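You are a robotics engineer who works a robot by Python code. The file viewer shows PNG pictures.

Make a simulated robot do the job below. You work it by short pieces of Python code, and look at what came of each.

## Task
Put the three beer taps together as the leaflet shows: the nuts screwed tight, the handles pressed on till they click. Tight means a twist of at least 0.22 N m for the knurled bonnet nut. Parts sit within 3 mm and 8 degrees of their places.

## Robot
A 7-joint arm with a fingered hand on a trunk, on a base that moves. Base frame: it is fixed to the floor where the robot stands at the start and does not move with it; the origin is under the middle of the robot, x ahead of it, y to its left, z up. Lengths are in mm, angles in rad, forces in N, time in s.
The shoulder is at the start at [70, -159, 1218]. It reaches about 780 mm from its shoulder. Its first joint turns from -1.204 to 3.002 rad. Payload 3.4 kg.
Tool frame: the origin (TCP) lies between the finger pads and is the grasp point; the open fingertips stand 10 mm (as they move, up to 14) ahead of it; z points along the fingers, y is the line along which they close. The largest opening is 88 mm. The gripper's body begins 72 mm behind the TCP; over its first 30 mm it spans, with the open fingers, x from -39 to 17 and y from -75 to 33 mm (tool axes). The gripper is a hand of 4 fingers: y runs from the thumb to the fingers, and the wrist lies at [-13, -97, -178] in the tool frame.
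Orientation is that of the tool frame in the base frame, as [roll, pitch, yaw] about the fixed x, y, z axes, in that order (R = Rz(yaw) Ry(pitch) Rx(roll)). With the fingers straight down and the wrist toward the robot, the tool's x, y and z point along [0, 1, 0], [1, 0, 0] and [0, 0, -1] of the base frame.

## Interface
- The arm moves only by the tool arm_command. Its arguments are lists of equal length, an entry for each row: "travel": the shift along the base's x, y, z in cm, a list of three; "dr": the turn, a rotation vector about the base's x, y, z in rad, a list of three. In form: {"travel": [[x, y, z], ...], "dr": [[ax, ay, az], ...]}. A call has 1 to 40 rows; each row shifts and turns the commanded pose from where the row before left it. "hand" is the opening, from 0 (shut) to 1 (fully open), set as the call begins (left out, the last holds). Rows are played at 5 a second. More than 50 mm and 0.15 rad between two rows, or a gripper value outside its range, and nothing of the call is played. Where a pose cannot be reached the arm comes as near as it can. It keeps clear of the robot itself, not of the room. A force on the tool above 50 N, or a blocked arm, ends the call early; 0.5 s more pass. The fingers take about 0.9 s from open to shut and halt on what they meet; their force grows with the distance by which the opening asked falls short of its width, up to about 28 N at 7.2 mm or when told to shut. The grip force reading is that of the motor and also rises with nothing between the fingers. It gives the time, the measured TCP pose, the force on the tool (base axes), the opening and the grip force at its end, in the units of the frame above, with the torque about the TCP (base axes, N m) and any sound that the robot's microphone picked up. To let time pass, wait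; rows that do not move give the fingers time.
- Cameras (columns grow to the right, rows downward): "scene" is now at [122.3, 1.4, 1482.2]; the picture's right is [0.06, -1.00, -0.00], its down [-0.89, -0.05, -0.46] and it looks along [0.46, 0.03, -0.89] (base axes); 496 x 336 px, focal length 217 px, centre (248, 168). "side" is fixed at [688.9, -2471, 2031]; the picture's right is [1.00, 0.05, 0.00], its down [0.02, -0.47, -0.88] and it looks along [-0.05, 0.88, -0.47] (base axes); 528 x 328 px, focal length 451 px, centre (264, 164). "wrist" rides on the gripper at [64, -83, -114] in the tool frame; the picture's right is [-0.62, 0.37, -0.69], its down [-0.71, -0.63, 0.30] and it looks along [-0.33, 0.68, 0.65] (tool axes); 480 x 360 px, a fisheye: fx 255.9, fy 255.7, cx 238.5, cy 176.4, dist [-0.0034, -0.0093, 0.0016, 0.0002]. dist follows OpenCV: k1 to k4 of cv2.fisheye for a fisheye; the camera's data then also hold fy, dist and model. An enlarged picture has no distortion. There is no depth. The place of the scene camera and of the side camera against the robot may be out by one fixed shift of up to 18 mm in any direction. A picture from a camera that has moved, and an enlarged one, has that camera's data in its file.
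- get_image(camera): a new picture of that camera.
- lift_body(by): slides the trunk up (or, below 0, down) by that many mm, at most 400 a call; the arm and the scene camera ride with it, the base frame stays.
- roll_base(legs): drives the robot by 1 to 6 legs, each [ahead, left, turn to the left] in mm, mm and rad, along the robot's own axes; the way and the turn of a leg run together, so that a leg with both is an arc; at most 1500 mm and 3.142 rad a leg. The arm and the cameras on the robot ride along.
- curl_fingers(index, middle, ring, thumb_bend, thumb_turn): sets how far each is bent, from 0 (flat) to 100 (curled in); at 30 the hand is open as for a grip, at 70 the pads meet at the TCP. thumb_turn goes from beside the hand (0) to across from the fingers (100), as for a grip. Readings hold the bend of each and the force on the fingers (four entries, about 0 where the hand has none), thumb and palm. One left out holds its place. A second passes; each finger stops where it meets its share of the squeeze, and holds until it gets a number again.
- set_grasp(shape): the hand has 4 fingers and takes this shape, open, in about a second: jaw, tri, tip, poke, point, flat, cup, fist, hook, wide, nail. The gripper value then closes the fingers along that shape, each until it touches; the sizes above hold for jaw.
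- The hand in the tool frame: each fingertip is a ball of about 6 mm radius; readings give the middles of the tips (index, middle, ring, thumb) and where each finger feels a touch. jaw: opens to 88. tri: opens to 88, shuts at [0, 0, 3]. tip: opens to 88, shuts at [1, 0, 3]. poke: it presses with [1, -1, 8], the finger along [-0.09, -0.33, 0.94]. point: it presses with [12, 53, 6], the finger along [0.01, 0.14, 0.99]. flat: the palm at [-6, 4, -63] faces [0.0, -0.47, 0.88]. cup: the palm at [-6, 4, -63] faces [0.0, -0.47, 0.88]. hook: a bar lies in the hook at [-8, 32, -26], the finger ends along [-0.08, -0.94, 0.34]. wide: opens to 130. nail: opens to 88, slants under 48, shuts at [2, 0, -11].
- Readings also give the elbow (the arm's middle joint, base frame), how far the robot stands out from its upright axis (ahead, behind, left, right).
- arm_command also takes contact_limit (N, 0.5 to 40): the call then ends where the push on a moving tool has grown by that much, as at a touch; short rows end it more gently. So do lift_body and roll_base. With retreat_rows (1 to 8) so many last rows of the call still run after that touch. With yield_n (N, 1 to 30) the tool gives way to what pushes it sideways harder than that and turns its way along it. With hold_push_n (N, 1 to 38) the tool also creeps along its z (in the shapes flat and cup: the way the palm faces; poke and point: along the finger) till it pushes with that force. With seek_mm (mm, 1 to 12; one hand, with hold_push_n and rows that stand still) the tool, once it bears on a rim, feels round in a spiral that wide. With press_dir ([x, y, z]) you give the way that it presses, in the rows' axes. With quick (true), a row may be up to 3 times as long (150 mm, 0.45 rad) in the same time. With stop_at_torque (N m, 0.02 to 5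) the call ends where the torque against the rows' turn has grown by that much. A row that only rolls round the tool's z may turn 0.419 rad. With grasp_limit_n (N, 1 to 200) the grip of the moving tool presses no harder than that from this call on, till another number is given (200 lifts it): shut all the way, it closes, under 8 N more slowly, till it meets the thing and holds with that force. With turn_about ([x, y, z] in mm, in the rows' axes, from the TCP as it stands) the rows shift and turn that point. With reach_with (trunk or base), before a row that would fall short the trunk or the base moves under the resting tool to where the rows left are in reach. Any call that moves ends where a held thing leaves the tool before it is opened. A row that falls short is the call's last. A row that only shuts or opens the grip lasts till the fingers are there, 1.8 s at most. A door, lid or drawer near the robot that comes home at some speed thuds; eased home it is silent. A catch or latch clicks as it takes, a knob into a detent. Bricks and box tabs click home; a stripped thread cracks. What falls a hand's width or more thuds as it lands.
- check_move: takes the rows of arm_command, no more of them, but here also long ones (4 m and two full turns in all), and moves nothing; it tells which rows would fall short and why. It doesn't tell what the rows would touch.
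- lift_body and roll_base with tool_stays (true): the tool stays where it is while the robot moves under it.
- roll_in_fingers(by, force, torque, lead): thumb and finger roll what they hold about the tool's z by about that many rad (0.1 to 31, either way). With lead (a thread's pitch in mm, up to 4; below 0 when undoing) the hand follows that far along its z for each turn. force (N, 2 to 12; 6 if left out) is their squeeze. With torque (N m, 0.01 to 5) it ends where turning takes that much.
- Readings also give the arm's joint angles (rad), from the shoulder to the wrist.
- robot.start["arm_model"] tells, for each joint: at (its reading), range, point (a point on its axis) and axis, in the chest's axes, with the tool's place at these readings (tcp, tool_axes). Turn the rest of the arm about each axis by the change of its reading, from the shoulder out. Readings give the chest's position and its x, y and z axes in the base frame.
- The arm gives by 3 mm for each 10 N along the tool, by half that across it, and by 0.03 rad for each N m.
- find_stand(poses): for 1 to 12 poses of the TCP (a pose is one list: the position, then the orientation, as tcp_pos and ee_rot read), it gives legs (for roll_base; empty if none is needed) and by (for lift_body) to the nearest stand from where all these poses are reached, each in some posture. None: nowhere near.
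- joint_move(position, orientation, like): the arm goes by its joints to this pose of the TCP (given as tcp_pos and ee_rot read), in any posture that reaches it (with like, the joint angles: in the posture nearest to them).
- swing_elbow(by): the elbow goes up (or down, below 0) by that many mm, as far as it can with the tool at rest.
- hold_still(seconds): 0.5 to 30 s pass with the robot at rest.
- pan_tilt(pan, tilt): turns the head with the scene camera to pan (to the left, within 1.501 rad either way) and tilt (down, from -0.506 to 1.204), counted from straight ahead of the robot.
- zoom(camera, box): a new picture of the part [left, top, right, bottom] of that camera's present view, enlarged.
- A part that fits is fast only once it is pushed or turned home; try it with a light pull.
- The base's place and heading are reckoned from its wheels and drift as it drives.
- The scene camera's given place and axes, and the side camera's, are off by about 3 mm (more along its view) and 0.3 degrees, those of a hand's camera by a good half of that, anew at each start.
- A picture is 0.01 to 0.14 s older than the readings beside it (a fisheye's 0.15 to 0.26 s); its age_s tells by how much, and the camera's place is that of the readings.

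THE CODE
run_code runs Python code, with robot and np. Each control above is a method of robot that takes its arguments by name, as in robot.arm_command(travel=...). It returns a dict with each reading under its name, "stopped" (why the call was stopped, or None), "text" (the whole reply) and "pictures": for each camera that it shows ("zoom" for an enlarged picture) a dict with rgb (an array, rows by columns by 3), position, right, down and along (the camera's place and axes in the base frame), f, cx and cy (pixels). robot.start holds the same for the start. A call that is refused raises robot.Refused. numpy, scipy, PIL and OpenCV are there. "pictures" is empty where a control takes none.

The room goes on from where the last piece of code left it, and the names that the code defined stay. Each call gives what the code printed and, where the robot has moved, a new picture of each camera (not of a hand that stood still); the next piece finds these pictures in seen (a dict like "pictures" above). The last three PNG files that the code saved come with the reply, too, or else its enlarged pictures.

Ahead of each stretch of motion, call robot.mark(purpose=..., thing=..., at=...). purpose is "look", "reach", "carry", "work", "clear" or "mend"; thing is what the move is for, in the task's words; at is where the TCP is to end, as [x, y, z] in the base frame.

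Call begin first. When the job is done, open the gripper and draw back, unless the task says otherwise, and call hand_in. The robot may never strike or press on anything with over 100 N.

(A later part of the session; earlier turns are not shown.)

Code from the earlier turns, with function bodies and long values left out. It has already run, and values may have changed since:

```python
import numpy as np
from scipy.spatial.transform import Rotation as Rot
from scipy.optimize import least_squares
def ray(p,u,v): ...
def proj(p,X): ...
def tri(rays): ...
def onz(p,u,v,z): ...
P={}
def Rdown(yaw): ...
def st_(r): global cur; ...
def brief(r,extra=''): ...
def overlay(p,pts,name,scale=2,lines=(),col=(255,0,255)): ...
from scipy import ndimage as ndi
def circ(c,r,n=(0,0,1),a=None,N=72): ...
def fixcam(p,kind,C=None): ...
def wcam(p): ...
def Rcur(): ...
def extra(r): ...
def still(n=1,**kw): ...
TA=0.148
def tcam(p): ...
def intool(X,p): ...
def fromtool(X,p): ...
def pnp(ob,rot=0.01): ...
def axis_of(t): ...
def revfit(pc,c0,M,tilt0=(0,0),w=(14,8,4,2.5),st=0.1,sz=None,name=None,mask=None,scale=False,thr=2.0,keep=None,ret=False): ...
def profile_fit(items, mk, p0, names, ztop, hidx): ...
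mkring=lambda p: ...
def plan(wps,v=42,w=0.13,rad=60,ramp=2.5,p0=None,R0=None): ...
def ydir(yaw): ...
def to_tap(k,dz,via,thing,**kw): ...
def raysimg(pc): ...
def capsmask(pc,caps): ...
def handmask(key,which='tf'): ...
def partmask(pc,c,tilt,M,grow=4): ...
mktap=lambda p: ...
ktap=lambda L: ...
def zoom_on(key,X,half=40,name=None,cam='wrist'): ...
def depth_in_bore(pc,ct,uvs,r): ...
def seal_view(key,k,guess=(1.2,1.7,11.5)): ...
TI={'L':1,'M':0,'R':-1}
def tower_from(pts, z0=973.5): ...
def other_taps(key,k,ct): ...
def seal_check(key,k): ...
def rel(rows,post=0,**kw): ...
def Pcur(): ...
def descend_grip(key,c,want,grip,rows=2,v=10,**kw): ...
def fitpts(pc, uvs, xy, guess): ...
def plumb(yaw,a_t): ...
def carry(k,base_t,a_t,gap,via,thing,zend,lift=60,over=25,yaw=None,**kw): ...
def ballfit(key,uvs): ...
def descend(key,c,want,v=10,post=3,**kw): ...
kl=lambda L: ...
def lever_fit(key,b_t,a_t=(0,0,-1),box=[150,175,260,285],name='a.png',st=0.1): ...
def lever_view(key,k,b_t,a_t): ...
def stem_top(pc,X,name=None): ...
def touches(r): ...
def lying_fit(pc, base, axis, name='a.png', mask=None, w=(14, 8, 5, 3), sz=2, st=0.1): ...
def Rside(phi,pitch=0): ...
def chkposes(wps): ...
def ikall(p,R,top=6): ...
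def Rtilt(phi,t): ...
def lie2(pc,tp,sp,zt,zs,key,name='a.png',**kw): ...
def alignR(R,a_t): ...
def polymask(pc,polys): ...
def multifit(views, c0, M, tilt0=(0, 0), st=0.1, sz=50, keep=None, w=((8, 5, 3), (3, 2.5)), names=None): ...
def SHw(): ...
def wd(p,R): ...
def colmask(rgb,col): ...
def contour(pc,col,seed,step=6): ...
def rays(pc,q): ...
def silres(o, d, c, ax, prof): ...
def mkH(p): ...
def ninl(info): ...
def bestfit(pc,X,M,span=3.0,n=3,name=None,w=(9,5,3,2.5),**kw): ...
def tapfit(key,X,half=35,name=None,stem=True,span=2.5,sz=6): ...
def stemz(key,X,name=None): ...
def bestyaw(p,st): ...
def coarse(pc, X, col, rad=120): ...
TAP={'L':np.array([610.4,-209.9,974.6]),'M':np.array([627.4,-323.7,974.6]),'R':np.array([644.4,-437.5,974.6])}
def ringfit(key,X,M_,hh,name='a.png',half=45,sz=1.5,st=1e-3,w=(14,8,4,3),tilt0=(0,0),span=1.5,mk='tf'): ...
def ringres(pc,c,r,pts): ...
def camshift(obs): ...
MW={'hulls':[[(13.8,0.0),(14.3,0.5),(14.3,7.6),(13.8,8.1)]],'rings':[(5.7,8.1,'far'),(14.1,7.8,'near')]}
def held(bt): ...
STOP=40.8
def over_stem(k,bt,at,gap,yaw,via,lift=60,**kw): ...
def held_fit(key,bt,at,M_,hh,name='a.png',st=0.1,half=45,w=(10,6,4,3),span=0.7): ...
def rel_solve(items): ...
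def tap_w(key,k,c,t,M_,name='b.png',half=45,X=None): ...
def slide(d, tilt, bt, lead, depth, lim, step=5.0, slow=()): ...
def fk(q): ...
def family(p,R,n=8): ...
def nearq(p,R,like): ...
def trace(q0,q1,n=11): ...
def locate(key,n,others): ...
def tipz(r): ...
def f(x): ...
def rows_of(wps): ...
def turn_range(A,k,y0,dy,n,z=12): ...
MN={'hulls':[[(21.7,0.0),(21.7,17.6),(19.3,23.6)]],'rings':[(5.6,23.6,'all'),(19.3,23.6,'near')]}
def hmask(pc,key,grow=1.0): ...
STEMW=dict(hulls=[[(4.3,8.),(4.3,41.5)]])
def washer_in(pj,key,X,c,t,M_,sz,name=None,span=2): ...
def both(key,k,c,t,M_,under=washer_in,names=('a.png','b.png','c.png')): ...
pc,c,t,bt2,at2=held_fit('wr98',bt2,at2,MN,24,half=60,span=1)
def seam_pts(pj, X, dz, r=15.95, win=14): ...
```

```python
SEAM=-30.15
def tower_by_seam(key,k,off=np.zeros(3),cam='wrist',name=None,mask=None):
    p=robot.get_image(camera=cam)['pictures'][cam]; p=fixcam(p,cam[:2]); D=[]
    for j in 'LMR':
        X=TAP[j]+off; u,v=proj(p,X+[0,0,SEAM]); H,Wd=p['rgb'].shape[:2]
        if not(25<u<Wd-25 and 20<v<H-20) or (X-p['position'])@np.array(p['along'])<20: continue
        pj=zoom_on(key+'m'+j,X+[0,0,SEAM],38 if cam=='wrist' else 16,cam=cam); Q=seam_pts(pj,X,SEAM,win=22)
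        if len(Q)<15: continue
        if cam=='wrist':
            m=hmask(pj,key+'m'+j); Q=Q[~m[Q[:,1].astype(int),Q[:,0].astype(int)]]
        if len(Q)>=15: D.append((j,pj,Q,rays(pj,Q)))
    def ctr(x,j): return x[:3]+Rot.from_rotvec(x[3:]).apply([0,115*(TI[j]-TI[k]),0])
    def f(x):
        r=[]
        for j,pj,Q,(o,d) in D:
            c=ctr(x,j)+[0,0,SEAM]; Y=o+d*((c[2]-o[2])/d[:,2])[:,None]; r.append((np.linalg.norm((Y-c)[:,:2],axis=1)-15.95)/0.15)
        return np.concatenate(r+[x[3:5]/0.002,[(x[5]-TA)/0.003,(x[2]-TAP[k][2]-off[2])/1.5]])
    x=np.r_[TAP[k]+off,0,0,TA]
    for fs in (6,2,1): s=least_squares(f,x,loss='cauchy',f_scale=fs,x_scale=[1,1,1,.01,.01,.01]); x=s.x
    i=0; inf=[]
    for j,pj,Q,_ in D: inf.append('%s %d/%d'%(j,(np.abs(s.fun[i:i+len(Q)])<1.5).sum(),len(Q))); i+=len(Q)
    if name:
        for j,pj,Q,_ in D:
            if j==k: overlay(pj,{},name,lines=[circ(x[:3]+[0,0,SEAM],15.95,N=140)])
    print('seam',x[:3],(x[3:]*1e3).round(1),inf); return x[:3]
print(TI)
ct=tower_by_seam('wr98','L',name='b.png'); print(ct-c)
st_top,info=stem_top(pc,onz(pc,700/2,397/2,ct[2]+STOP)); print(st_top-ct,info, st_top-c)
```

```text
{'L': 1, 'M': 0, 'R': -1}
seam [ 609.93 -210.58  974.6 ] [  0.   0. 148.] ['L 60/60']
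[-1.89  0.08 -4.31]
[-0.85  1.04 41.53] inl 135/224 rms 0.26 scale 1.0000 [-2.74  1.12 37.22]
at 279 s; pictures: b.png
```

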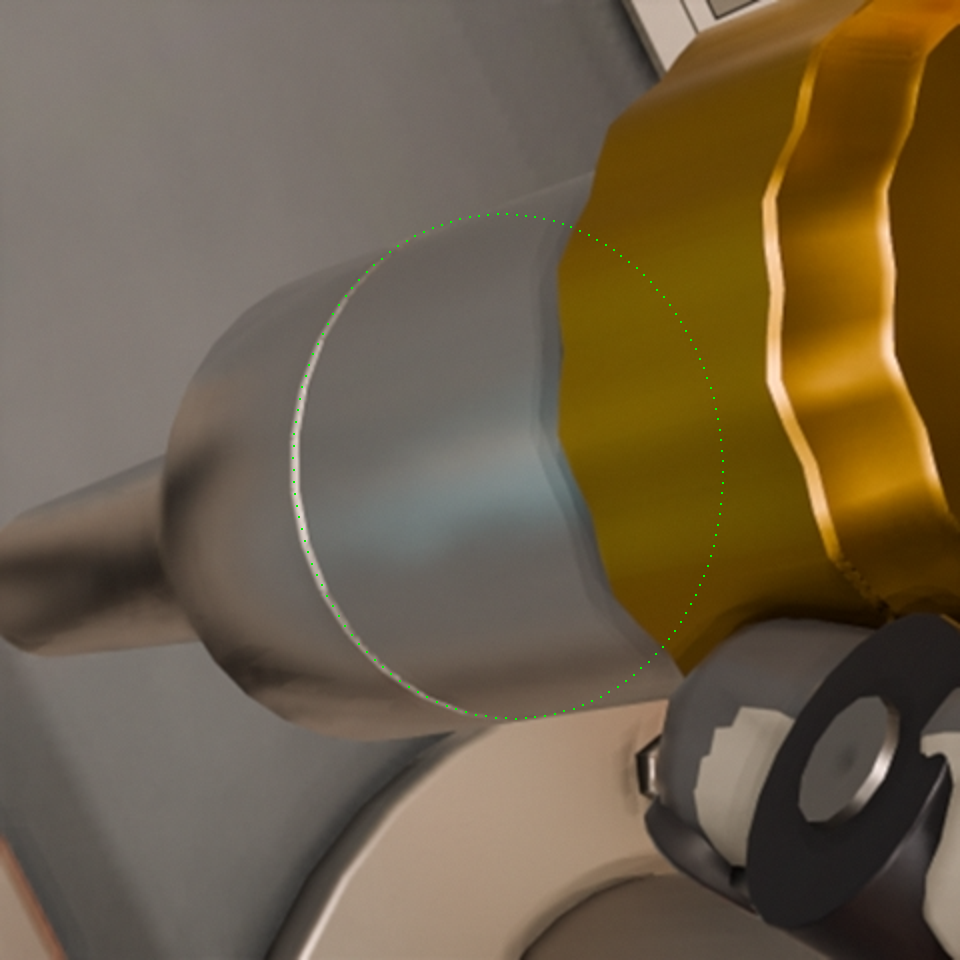

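```python
k_=0.978
MN={'hulls':[[(21.7*k_,0.0),(21.7*k_,17.6*k_),(19.3*k_,23.6*k_)]],'rings':[(5.6*k_,23.6*k_,'all'),(19.3*k_,23.6*k_,'near')]}
HN=23.6*k_
bt2=np.array([2.7,0.1,12.3])
r=slide([0.0,0.1],(0.015,0.0),bt2,3,17.0,4.0,step=2.2)
r=still(2)
def nut_state(key,k,bt,at,name='a.png',off=np.zeros(3)):
    pc,c,t,bt,at=held_fit(key,bt,at,MN,24,half=60,span=1.2,name=name)
    ct=tower_by_seam(key,k,off); print('nut-tap',c-ct,'bt',bt); return pc,c,t,bt,at,ct
pc,c,t,bt2,at2,ct=nut_state('wr99','L',bt2,at2)
ps=zoom_on('sc99',TAP['L']+[0,0,10],22,cam='scene',name='c.png')
```

```text
t=281.6 tcp [ 611.7 -213.2  984. ] rot [3.141, 0.027, 2.103] F [ 1.2 -0.6  0.6] T [ 0.01 -0.01  0.  ] open 32.9 ff 9.9 stopped: stopped in row 8: the force on the tool changed by as much as was asked; the commanded pose now lies on the row's line, as far along as the tool got
   >> touch: [[5.7, 17.7, 2.8], [-6.5, 17.9, 3.9], -, [-0.5, -22.5, 2.5]]
   >> joints allow a turn about the tool's z of: [5.411, -0.524]
   >> stopped in row 8: the force on the tool changed by as much as was asked; the commanded pose now lies on the row's line, as far along as the tool got
went down 10.3 of 20.0
 t=282.0 tcp [ 611.7 -213.2  984. ] rot [3.141, 0.027, 2.103] F [ 0.1 -1.  -0.3] T [ 0.04 -0.01  0.  ] open 32.9 ff 9.5 stopped: None
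   >> mean force: [0.08, -0.63, 0.35]
   >> touch: [[6.1, 17.9, 3.1], [-5.8, 18.2, 4.8], -, [-0.4, -22.2, 3.4]]
   >> joints allow a turn about the tool's z of: [5.411, -0.524]
wr99 [ 609.82 -210.19  971.47] tilt [0.009, 0.007] inl 133/300 rms 0.37 scale 1.0000 tool [ 2.93 -0.19 12.55]
seam [ 610.36 -210.6   974.87] [  0.   0. 148.] ['L 60/61']
nut-tap [-0.54  0.4  -3.4 ] bt [ 2.93 -0.19 12.55]
at 282 s; pictures: scene, wrist, side, a.png, c.png
```

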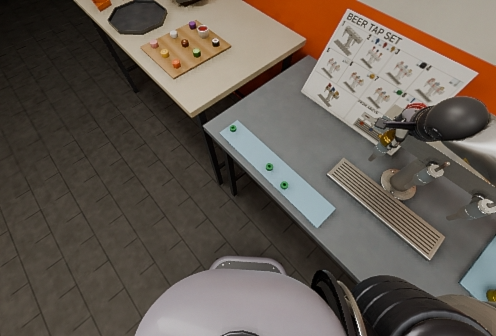

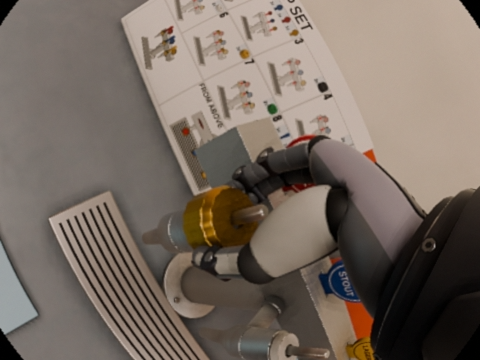

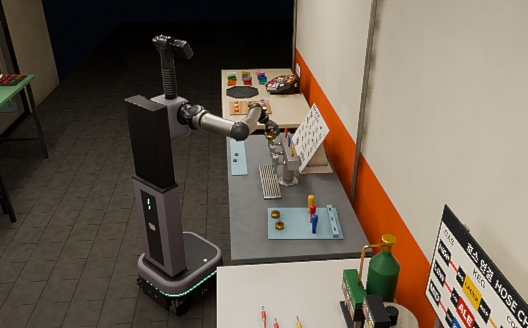

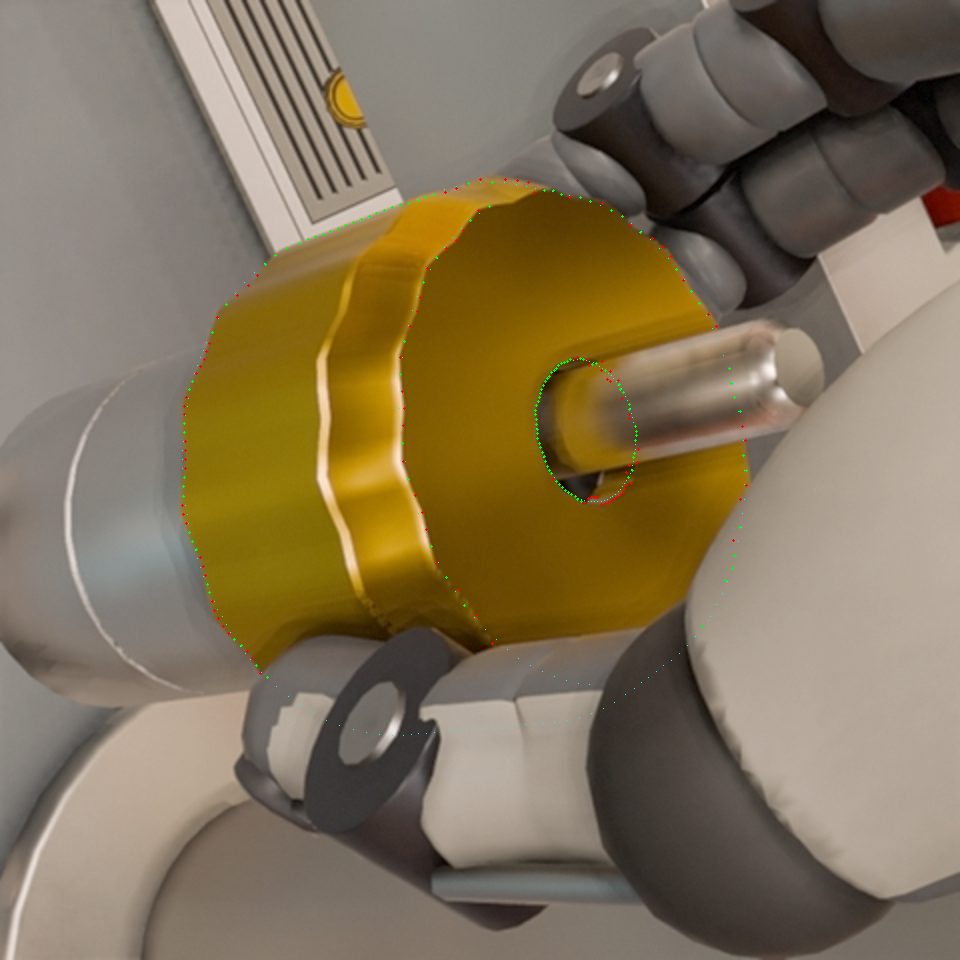

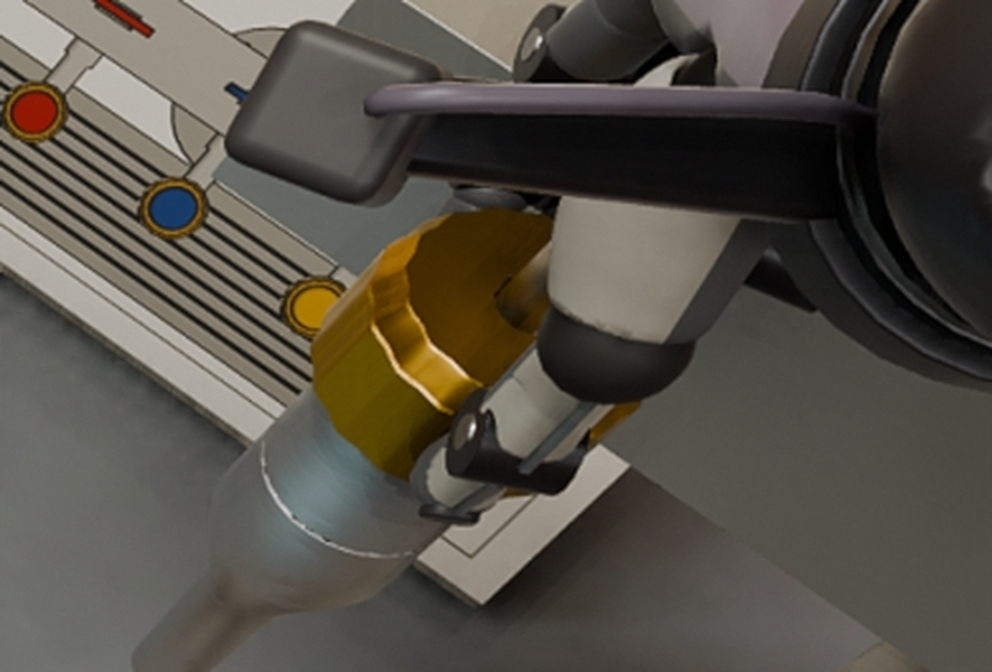

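```python
psc=fixcam(robot.get_image(camera='scene')['pictures']['scene'],'sc'); psd=fixcam(robot.get_image(camera='side')['pictures']['side'],'sd')
print('low left',onz(psc,302,92,765))
print('top left',tri([ray(psc,347,8),ray(psd,314,104)]),'top right',tri([ray(psc,478,72),ray(psd,329,127)]))
AX_T=np.array([0.3,-1.4,0.])
def turn_rows(total,step=0.15,ramp=(0.07,0.11),tail=(0.1,0.05)):
    s=np.sign(total); rest=abs(total)-sum(ramp)-sum(tail); n=max(1,int(np.ceil(rest/step))); return [s*a for a in list(ramp)+[rest/n]*n+list(tail)]
def chk_turn(a):
    return robot.check_move(travel=[[0,0,0]]*len(a),dr=[[0,0,float(x)] for x in a])['text'].split('\n')[0]
a=turn_rows(-3.1); print(len(a),chk_turn(a)); a=turn_rows(-5.0); print(len(a),chk_turn(a))
```

```text
low left [716.41 182.64 765.  ]
top left (array([ 868.92,  218.39, 1018.63]), [3.28, 3.28]) top right (array([ 926.98, -198.66, 1033.85]), [6.59, 6.59])
23 every row is in reach
36 every row is in reach
at 282 s; pictures: scene, wrist, side
```

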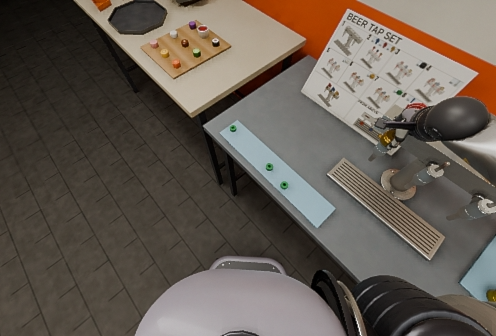

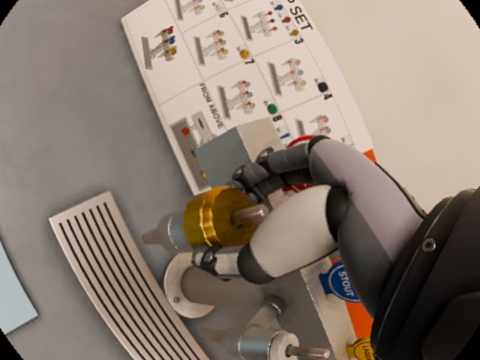

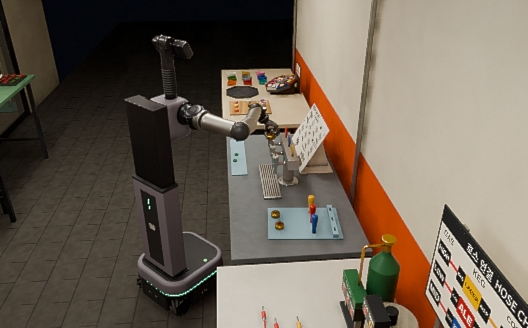

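```python
def twist(a,push=3,tq=0.12,post=0,**kw):
    a=list(a)+[0]*post; t=chk_turn(a)
    if 'every row' not in t: raise RuntimeError(t)
    y0=cur['ee_rot'][2]; z0=cur['tcp_pos'][2]; ab=Rcur().apply(AX_T)
    if push: kw['hold_push_n']=push
    if tq: kw['stop_at_torque']=tq
    r=st_(robot.arm_command(travel=[[0,0,0]]*len(a),dr=[[0,0,float(x)] for x in a],turn_about=ab.tolist(),**kw)); brief(r); extra(r)
    dy=(r['ee_rot'][2]-y0-sum(a)+np.pi)%(2*np.pi)-np.pi+sum(a)
    print('turned %.2f of %.2f, dz %.1f'%(dy,sum(a),r['tcp_pos'][2]-z0),r['joint angles'],r['elbow'],r['finger forces'],tipz(r)); return r
robot.mark(purpose='work',thing='bonnet nut',at=(Pcur()-[0,0,7]).round().tolist())
r=twist(turn_rows(-3.1),post=2)
pc,c,t,bt2,at2,ct=nut_state('wr100','L',bt2,at2)
```

```text
t=287.2 tcp [ 608.5 -212.1  981.6] rot [3.141, 0.034, -1.001] F [-3.5  0.9  1. ] T [0.02 0.01 0.04] open 34.0 ff 9.5 stopped: None
   >> mean force: [-2.89, 0.07, 1.34]
   >> touch: [[5.7, 18.8, 3.0], [-5.0, 18.2, 2.9], -, [0.4, -22.1, 1.3]]
   >> joints allow a turn about the tool's z of: [2.269, -3.665]
turned -3.10 of -3.10, dz -2.4 [1.826, 0.976, 1.122, 1.162, 2.14, 1.965, 0.525] [521.1, -395.1, 1198.7] [6.0, 6.4, 0.0, 0.0, 8.7, 0.1] [[7.0, 22.4, 3.0], [-6.0, 21.3, 3.0], [-21.9, -3.6, -55.6], [-0.5, -26.5, 2.0]]
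wr100 [ 609.86 -214.24  972.13] tilt [-0.007, 0.007] inl 137/300 rms 0.40 scale 1.0000 tool [ 3.46  0.13 11.2 ]
seam [ 607.69 -211.39  970.61] [ 18.5   0.  147.3] ['L 14/41', 'M 2/29']
nut-tap [ 2.17 -2.84  1.51] bt [ 3.46  0.13 11.2 ]
at 287 s; pictures: scene, wrist, side, a.png
```

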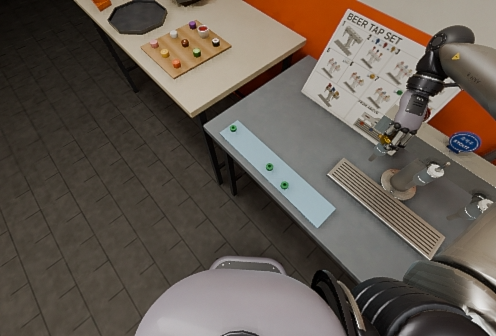

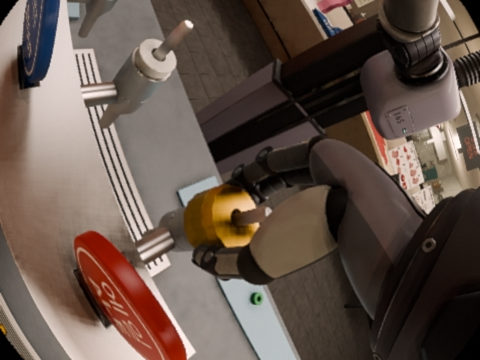

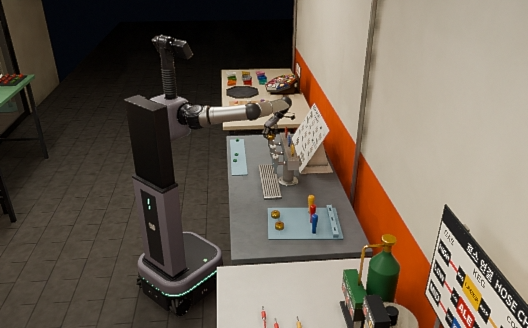

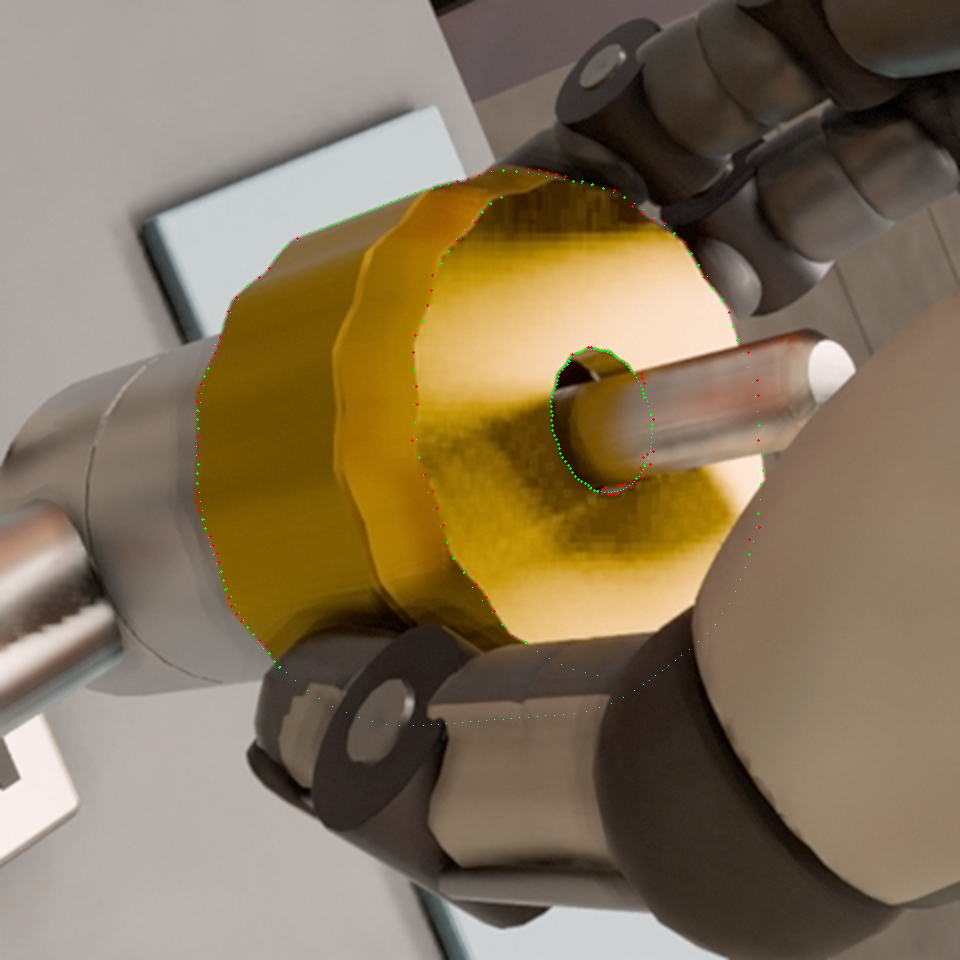

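```python
def nut_scene(key,k,dz0=-4,name='b.png',wkey=None):
    ps=zoom_on(key,TAP[k]+[0,0,10],22,cam='scene')
    m=hmask(ps,wkey,2) if wkey else None
    cs,ts,i1=bestfit(ps,TAP[k]+[0,0,dz0],MN,span=1.5,st=0.004,sz=0.05,mask=m,name=name)
    # the nut is on the tap's axis: slide along the ray to it
    o=np.array(ps['position']); top=cs+[0,0,HN]; d=(top-o)/np.linalg.norm(top-o); T=SCT[k]; s=((T-o)[:2]@d[:2])/(d[:2]@d[:2]); Y=o+s*d
    print('nut base over rim %.2f'%(Y[2]-HN-T[2]),'side',(Y-T)[:2],i1); return Y[2]-HN-T[2]
SCT={'L':np.array([609.94,-209.91,974.6]),'M':np.array([627.0,-323.75,974.6]),'R':np.array([644.05,-437.55,974.6])}
z=nut_scene('sc100','L',wkey='wr100')
ps=fixcam(P['sc99'],'sc'); cs,ts,i1=bestfit(ps,TAP['L']+[0,0,-4],MN,span=1.5,st=0.004,sz=0.05,mask=polymask(ps,[[(225,20),(960,60),(960,400),(640,400),(560,495),(420,530),(412,470),(540,310),(550,200),(360,205)]]),name='c.png')
o=np.array(ps['position']); top=cs+[0,0,HN]; d=(top-o)/np.linalg.norm(top-o); T=SCT['L']; s=((T-o)[:2]@d[:2])/(d[:2]@d[:2]); Y=o+s*d; print('before',Y[2]-HN-T[2],(Y-T)[:2],i1)
```

```text
nut base over rim -4.42 side [-0.13  1.02] inl 66/263 rms 0.40 scale 1.0000
before -3.6755840256483907 [-0.01  0.05] inl 81/263 rms 0.41 scale 1.0000
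at 287 s; pictures: b.png, c.png
```

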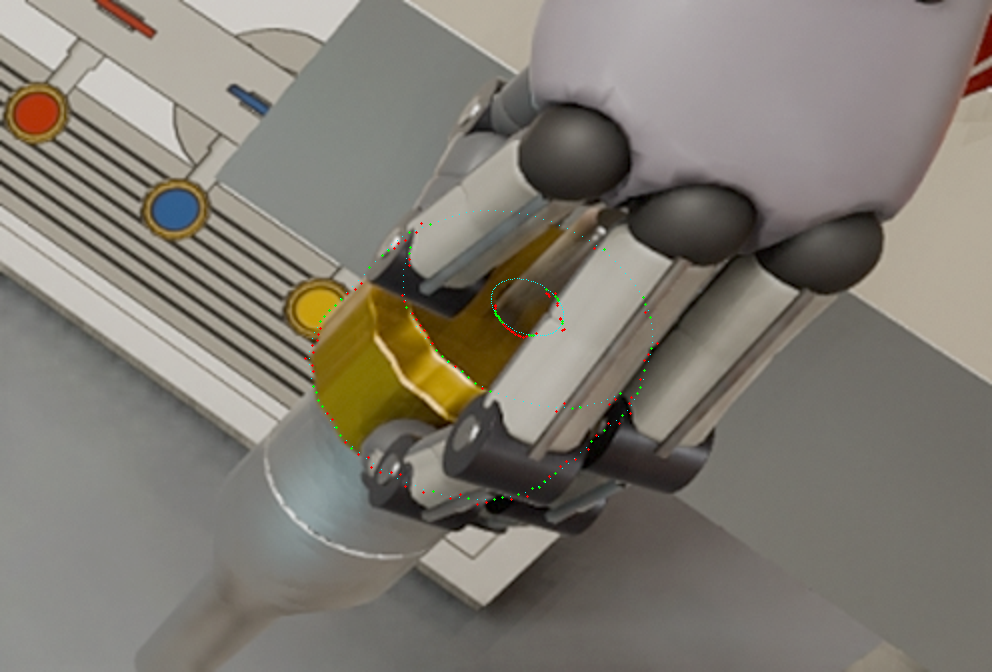

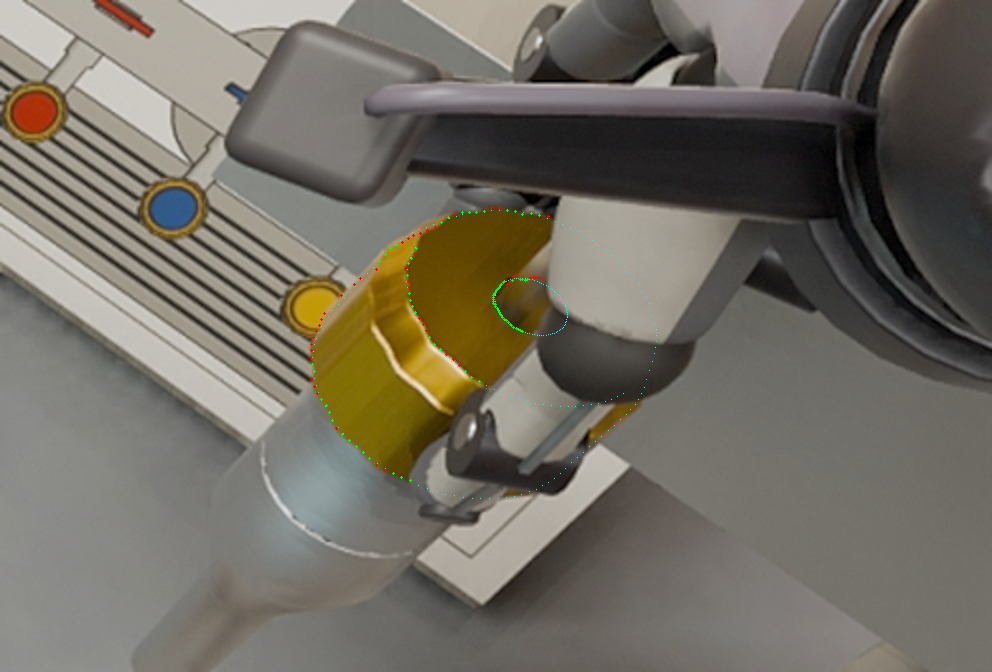

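```python
def on_tool_x(pc,key,u,v,x):
    o,d=ray(pc,u,v); t_,R_=tcam(P[key]); o=R_.T@(o-t_); d=R_.T@d; return o+d*(x-o[0])/d[0]
print('DIP on nut',on_tool_x(wcam(P['wr96']),'wr96',596/2,48/2,15.0))
print('thumb IP on nut',on_tool_x(wcam(P['wr96']),'wr96',368/2,705/2,9.5),'open 57',on_tool_x(wcam(P['wr95']),'wr95',583/2,733/2,9.5))
print('DIP, PIP open 31',on_tool_x(wcam(P['wr74']),'wr74',528/2,122/2,15.0),on_tool_x(wcam(P['wr74']),'wr74',688/2,18/2,16.5))
print('DIP, PIP on lever',on_tool_x(wcam(P['wr71']),'wr71',493/2,195/2,15.0),on_tool_x(wcam(P['wr71']),'wr71',660/2,78/2,16.5))
```

```text
DIP on nut [15.   31.89 -5.73]
thumb IP on nut [  9.5  -33.17 -15.49] open 57 [  9.5  -38.93 -15.8 ]
DIP, PIP open 31 [15.   31.84 -5.33] [ 16.5   35.45 -27.23]
DIP, PIP on lever [15.   20.4  -4.35] [ 16.5   26.59 -25.54]
at 287 s; pictures: none, as the robot has not moved
```

```python
def swing(total,dz=0.0,dxy=(0,0),hand=0.6,pre=1,post=2,level=True,step=0.147):
    a=turn_rows(total,step=step); n=len(a); R0=Rcur(); y0=cur['ee_rot'][2]; cs=np.cumsum(a); w=np.abs(cs)/abs(total)
    lv=(Rot.from_matrix(Rdown(y0))*R0.inv()).as_rotvec() if level else np.zeros(3)
    Rs=[R0]+[Rot.from_rotvec([0,0,c_])*Rot.from_rotvec(lv*w_)*R0 for c_,w_ in zip(cs,w)]
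    dr=[(b*a_.inv()).as_rotvec().tolist() for a_,b in zip(Rs,Rs[1:])]; dw=np.diff(np.r_[0,w]); tr=[(np.r_[dxy,dz]*x/10).tolist() for x in dw]
    tr=[[0,0,0]]*pre+tr+[[0,0,0]]*post; dr=[[0,0,0]]*pre+dr+[[0,0,0]]*post
    t=robot.check_move(travel=tr,dr=dr)['text'].split('\n')[0]
    if 'every row' not in t: raise RuntimeError(t)
    r=st_(robot.arm_command(travel=tr,dr=dr,hand=hand,turn_about=R0.apply(AX_T).tolist())); brief(r); extra(r); print(r['joint angles'],r['elbow']); return r
r=swing(3.1,dz=1.5)
def nut_free(key,k,dz0,name='a.png'):
    ct=tower_by_seam(key,k); pc=zoom_on(key,ct+[0,0,dz0+12],60)
    m=handmask(key,'t')|hmask(pc,key)|partmask(pc,ct,(0,0),dict(hulls=[[(4.3,dz0+HN+3),(4.3,41.5)]]),grow=5)
    c,t,info=bestfit(pc,ct+[0,0,dz0],MN,span=1,st=0.05,sz=2,mask=m,name=name)
    o=np.array(pc['position']); top=c+axis_of(t)*HN*0.6; d=(top-o)/np.linalg.norm(top-o); s=((ct-o)[:2]@d[:2])/(d[:2]@d[:2]); Y=o+s*d
    print('nut-tap',c-ct,'tilt',t.round(3).tolist(),info,'on axis: base %.2f'%(Y[2]-HN*0.6-ct[2]),'side',(Y-ct)[:2],'tool',intool(c,P[key])); return c,t,ct
c,t,ct=nut_free('wr101','L',-4)
z=nut_scene('sc101','L',wkey='wr101')
```

```text
t=293.4 tcp [ 611.4 -211.7  985.2] rot [-3.138, -0.001, 2.097] F [0.4 0.9 0.6] T [-0.01  0.04 -0.03] open 52.4 ff 0.1 stopped: None
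   >> mean force: [0.17, 0.31, -0.33]
   >> joints allow a turn about the tool's z of: [5.411, -0.524]
[2.674, 1.655, 0.487, 2.159, 0.981, 1.262, -2.121] [480.8, -560.0, 1147.2]
seam [ 610.68 -210.84  974.34] [  0.   0. 148.] ['L 58/59']
nut-tap [-0.15  0.04 -4.88] tilt [0.006, 0.007] inl 119/297 rms 0.39 scale 1.0000 on axis: base -4.92 side [-0.01 -0.05] tool [ 1.42  0.14 13.93]
nut base over rim -4.70 side [-0.01  0.04] inl 91/263 rms 0.38 scale 1.0000
at 293 s; pictures: scene, wrist, side, a.png, b.png
```

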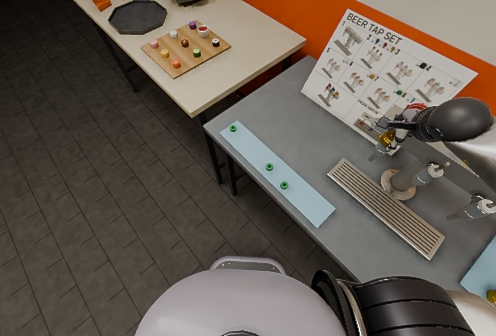

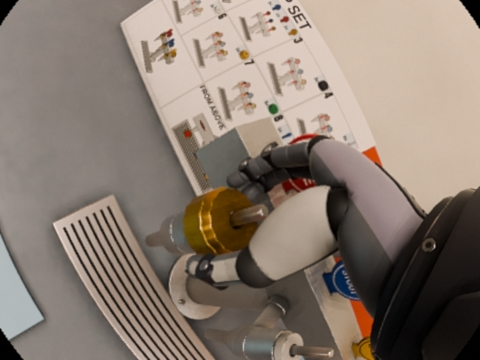

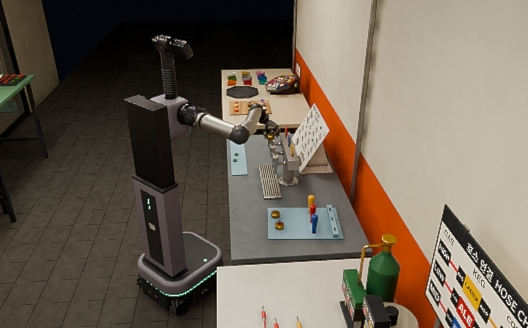

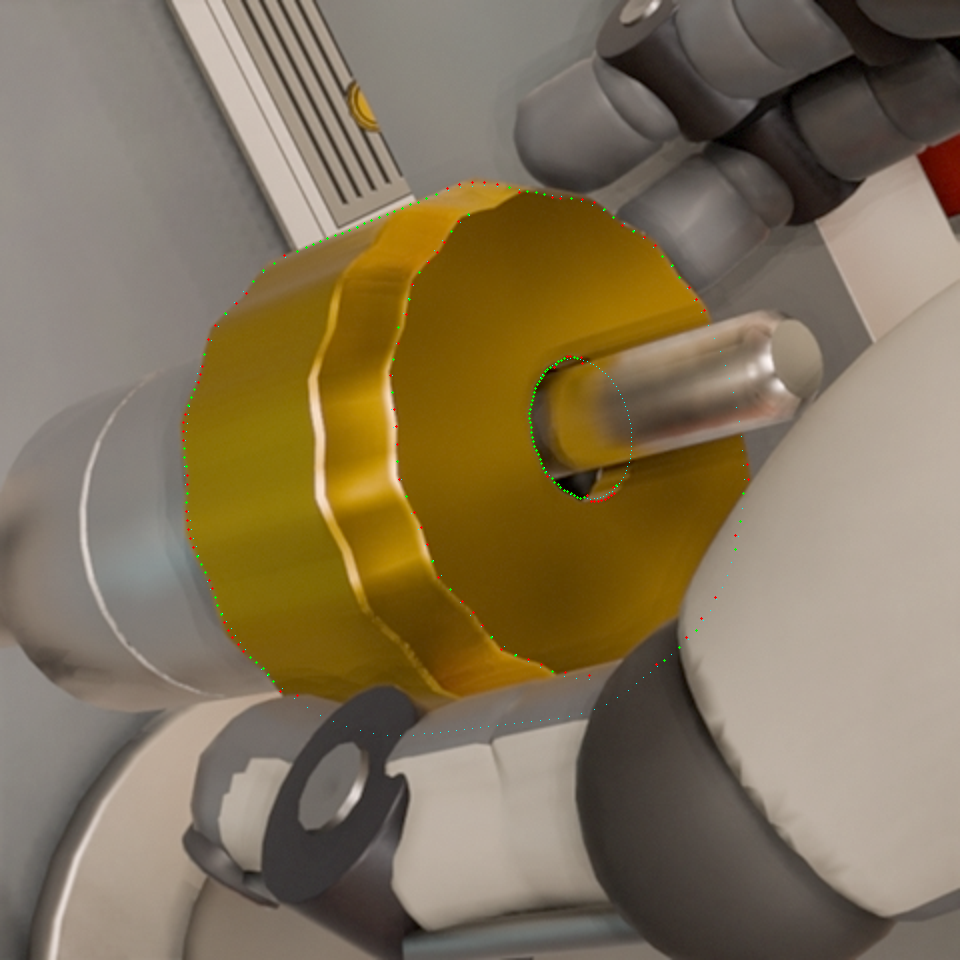

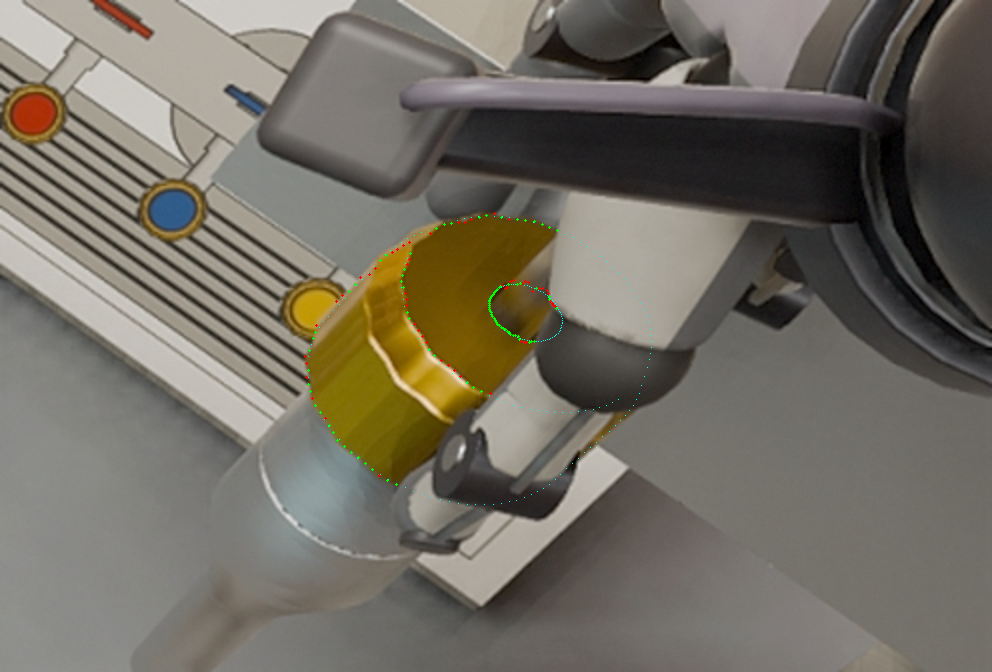

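```python
AX_T=np.array([-0.2,-1.2,0.])
r=twist([0]+turn_rows(-4.7),push=1.5,hand=0,grasp_limit_n=10,post=1)
z=nut_scene('sc102','L',dz0=-6.5,name='b.png')
pc=zoom_on('wr102',Pcur(),60,name='a.png')
```

```text
t=302.3 tcp [ 608.9 -211.7  980.5] rot [-3.135, -0.002, -2.599] F [0.3 1.7 2.5] T [0.   0.   0.04] open 34.1 ff 9.6 stopped: None
   >> touch: [[7.1, 18.4, 2.8], [-5.6, 17.8, 2.5], -, [1.5, -22.9, 3.2]]
   >> joints allow a turn about the tool's z of: [0.698, -5.236]
turned -4.70 of -4.70, dz -4.7 [2.484, 1.381, 0.499, 1.585, 2.334, 1.148, 1.878] [493.7, -517.8, 1203.3] [6.0, 5.2, 0.0, 0.1, 9.2, 0.0] [[8.6, 20.9, 4.4], [-7.1, 22.0, 2.7], [-20.8, -2.9, -55.1], [-0.4, -27.0, 3.4]]
nut base over rim -6.17 side [ 0.02 -0.18] inl 169/263 rms 0.43 scale 1.0000
at 302 s; pictures: scene, wrist, side, b.png, a.png
```

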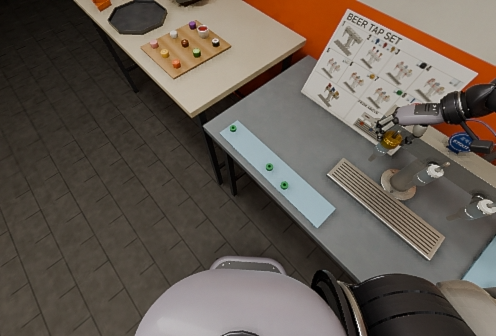

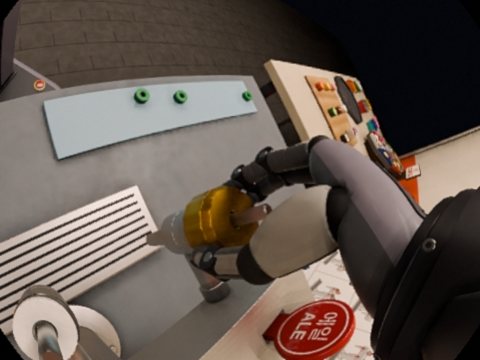

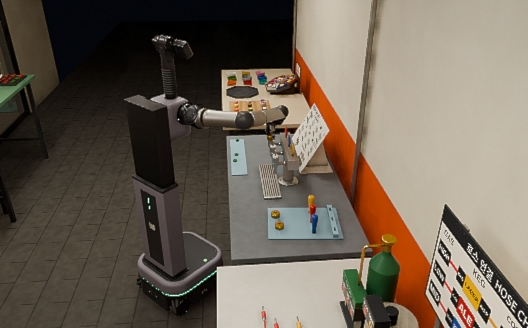

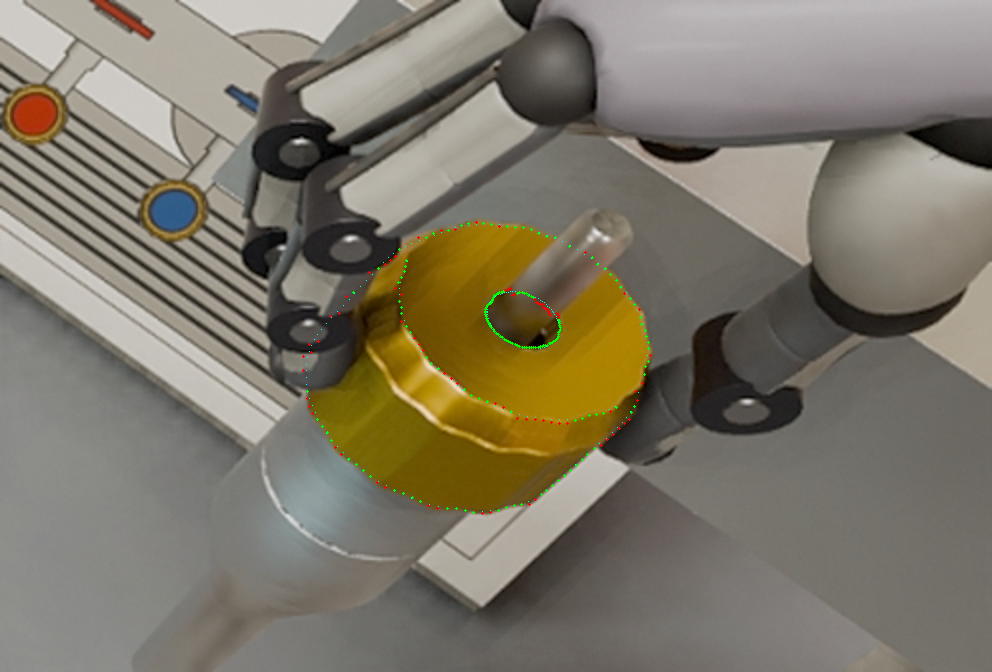

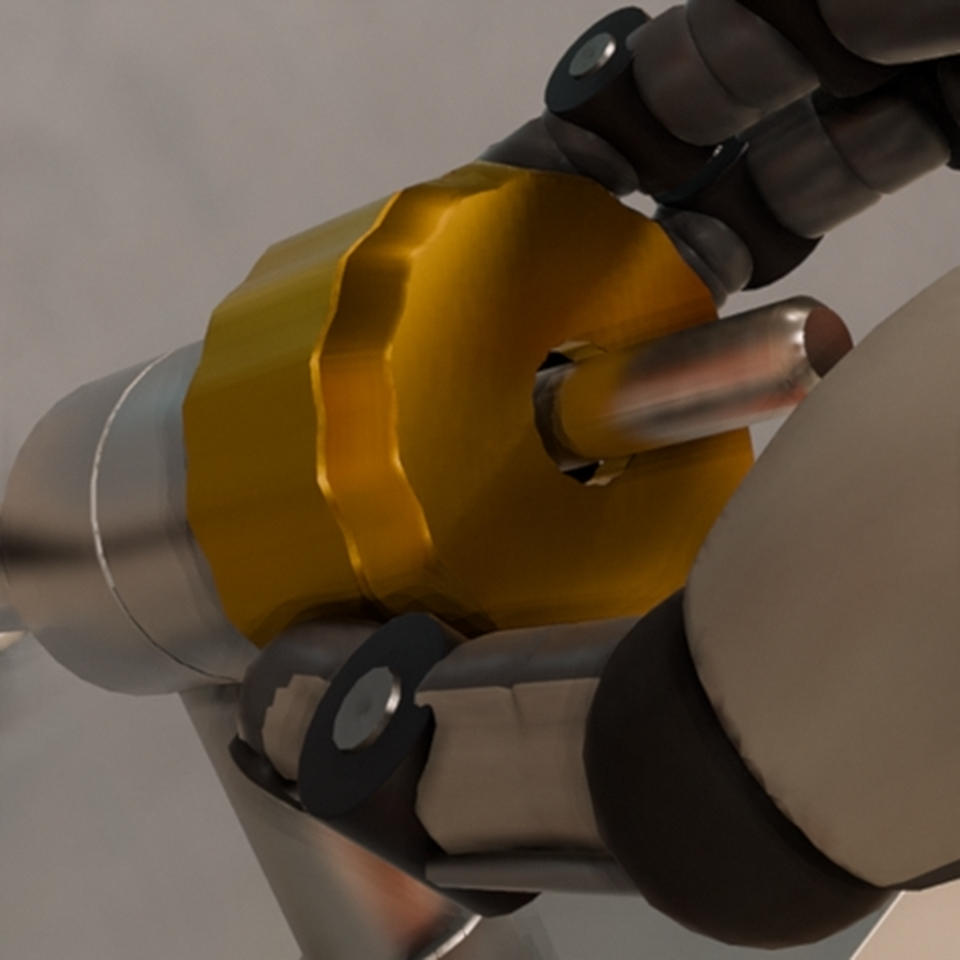

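```python
r=swing(4.7,dz=1.6,post=0)
r=twist([0]+turn_rows(-4.7),push=1.5,hand=0,grasp_limit_n=9,post=1)
z=nut_scene('sc103','L',dz0=-7.7,name='b.png')
```

```text
t=310.6 tcp [ 611.9 -213.1  980.3] rot [3.137, 0.0, 2.1] F [1.  0.8 0.1] T [-0.01 -0.02  0.  ] open 53.4 ff 0.0 stopped: None
   >> joints allow a turn about the tool's z of: [5.411, -0.524]
[2.716, 1.669, 0.436, 2.162, 0.956, 1.262, -2.122] [477.6, -558.5, 1146.5]
 t=319.6 tcp [ 610.1 -211.2  977.7] rot [3.137, -0.004, -2.598] F [-1.   1.4  2.1] T [-0.01 -0.01  0.02] open 35.3 ff 6.5 stopped: None
   >> touch: [[7.1, 17.6, 3.0], [-6.3, 18.7, 3.0], -, [-1.8, -22.2, 2.5]]
   >> joints allow a turn about the tool's z of: [0.698, -5.236]
turned -4.70 of -4.70, dz -2.6 [2.489, 1.374, 0.469, 1.578, 2.363, 1.133, 1.852] [497.9, -518.1, 1205.9] [4.0, 4.1, 0.0, 0.0, 7.1, 0.1] [[6.5, 21.9, 3.2], [-7.8, 21.6, 3.0], [-21.9, -3.5, -55.9], [-1.0, -26.9, 2.2]]
nut base over rim -7.68 side [ 0.01 -0.05] inl 162/261 rms 0.41 scale 1.0000
at 320 s; pictures: scene, wrist, side, b.png
```

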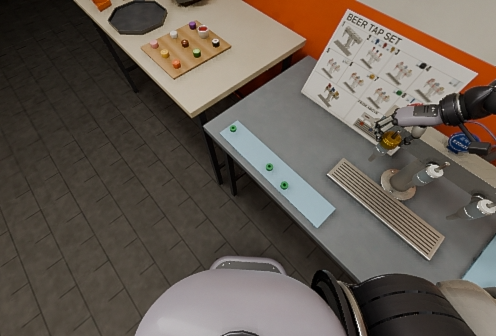

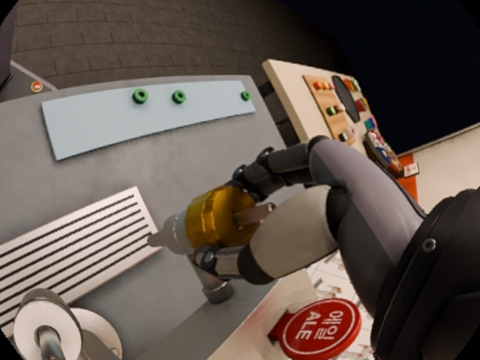

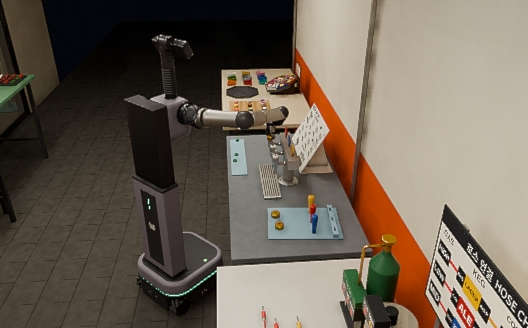

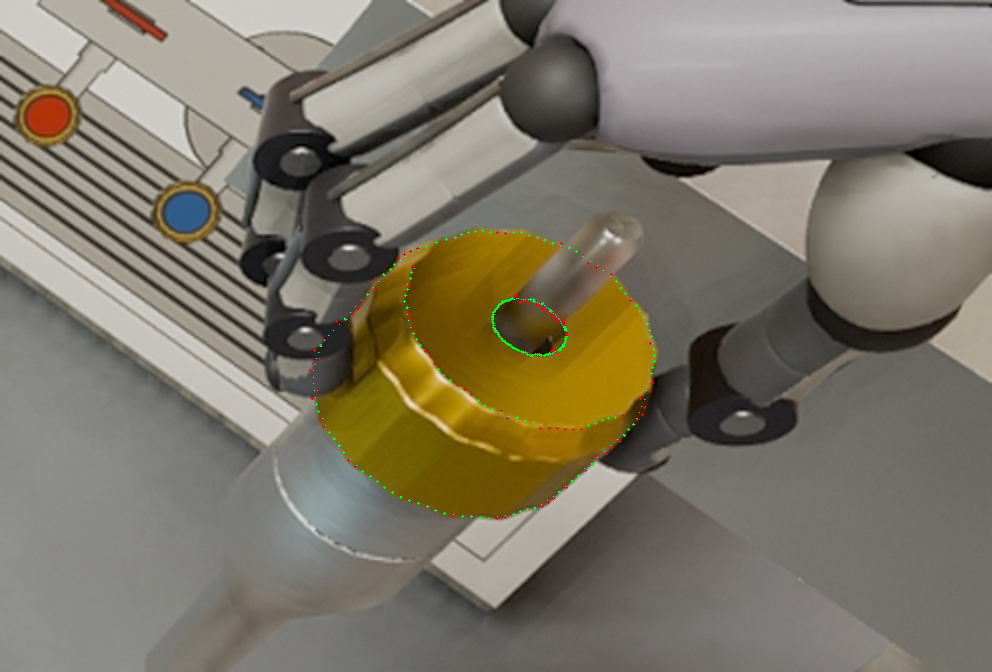

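```python
r=swing(4.7,dz=3.5,post=0)
r=twist([0]+turn_rows(-4.7,step=0.13),push=1.5,hand=0,grasp_limit_n=9,post=0)
z=nut_scene('sc104','L',dz0=-9,name='b.png')
```

```text
t=328.0 tcp [ 612.  -211.9  980.1] rot [-3.139, 0.003, 2.101] F [-0.1  0.2  0.8] T [ 0.   -0.02  0.01] open 53.8 ff 0.0 stopped: None
   >> joints allow a turn about the tool's z of: [5.411, -0.524]
[2.646, 1.649, 0.49, 2.155, 0.967, 1.244, -2.115] [476.1, -561.5, 1151.1]
 t=337.9 tcp [ 608.5 -211.8  978.7] rot [3.139, -0.001, -2.597] F [-3.2  1.   3.1] T [0.04 0.03 0.  ] open 33.7 ff 9.3 stopped: None
   >> touch: [[6.4, 17.1, 4.0], [-7.2, 17.0, 3.5], -, [-1.2, -22.4, 2.2]]
   >> joints allow a turn about the tool's z of: [0.698, -5.236]
turned -4.70 of -4.70, dz -1.4 [2.44, 1.389, 0.531, 1.581, 2.335, 1.14, 1.862] [496.7, -519.9, 1202.8] [5.0, 5.4, 0.0, 0.1, 8.0, 0.0] [[8.6, 21.1, 3.7], [-8.0, 20.4, 3.3], [-21.7, -3.6, -55.8], [0.3, -26.6, 1.6]]
nut base over rim -9.22 side [ 0.04 -0.3 ] inl 148/261 rms 0.46 scale 1.0000
at 338 s; pictures: scene, wrist, side, b.png
```

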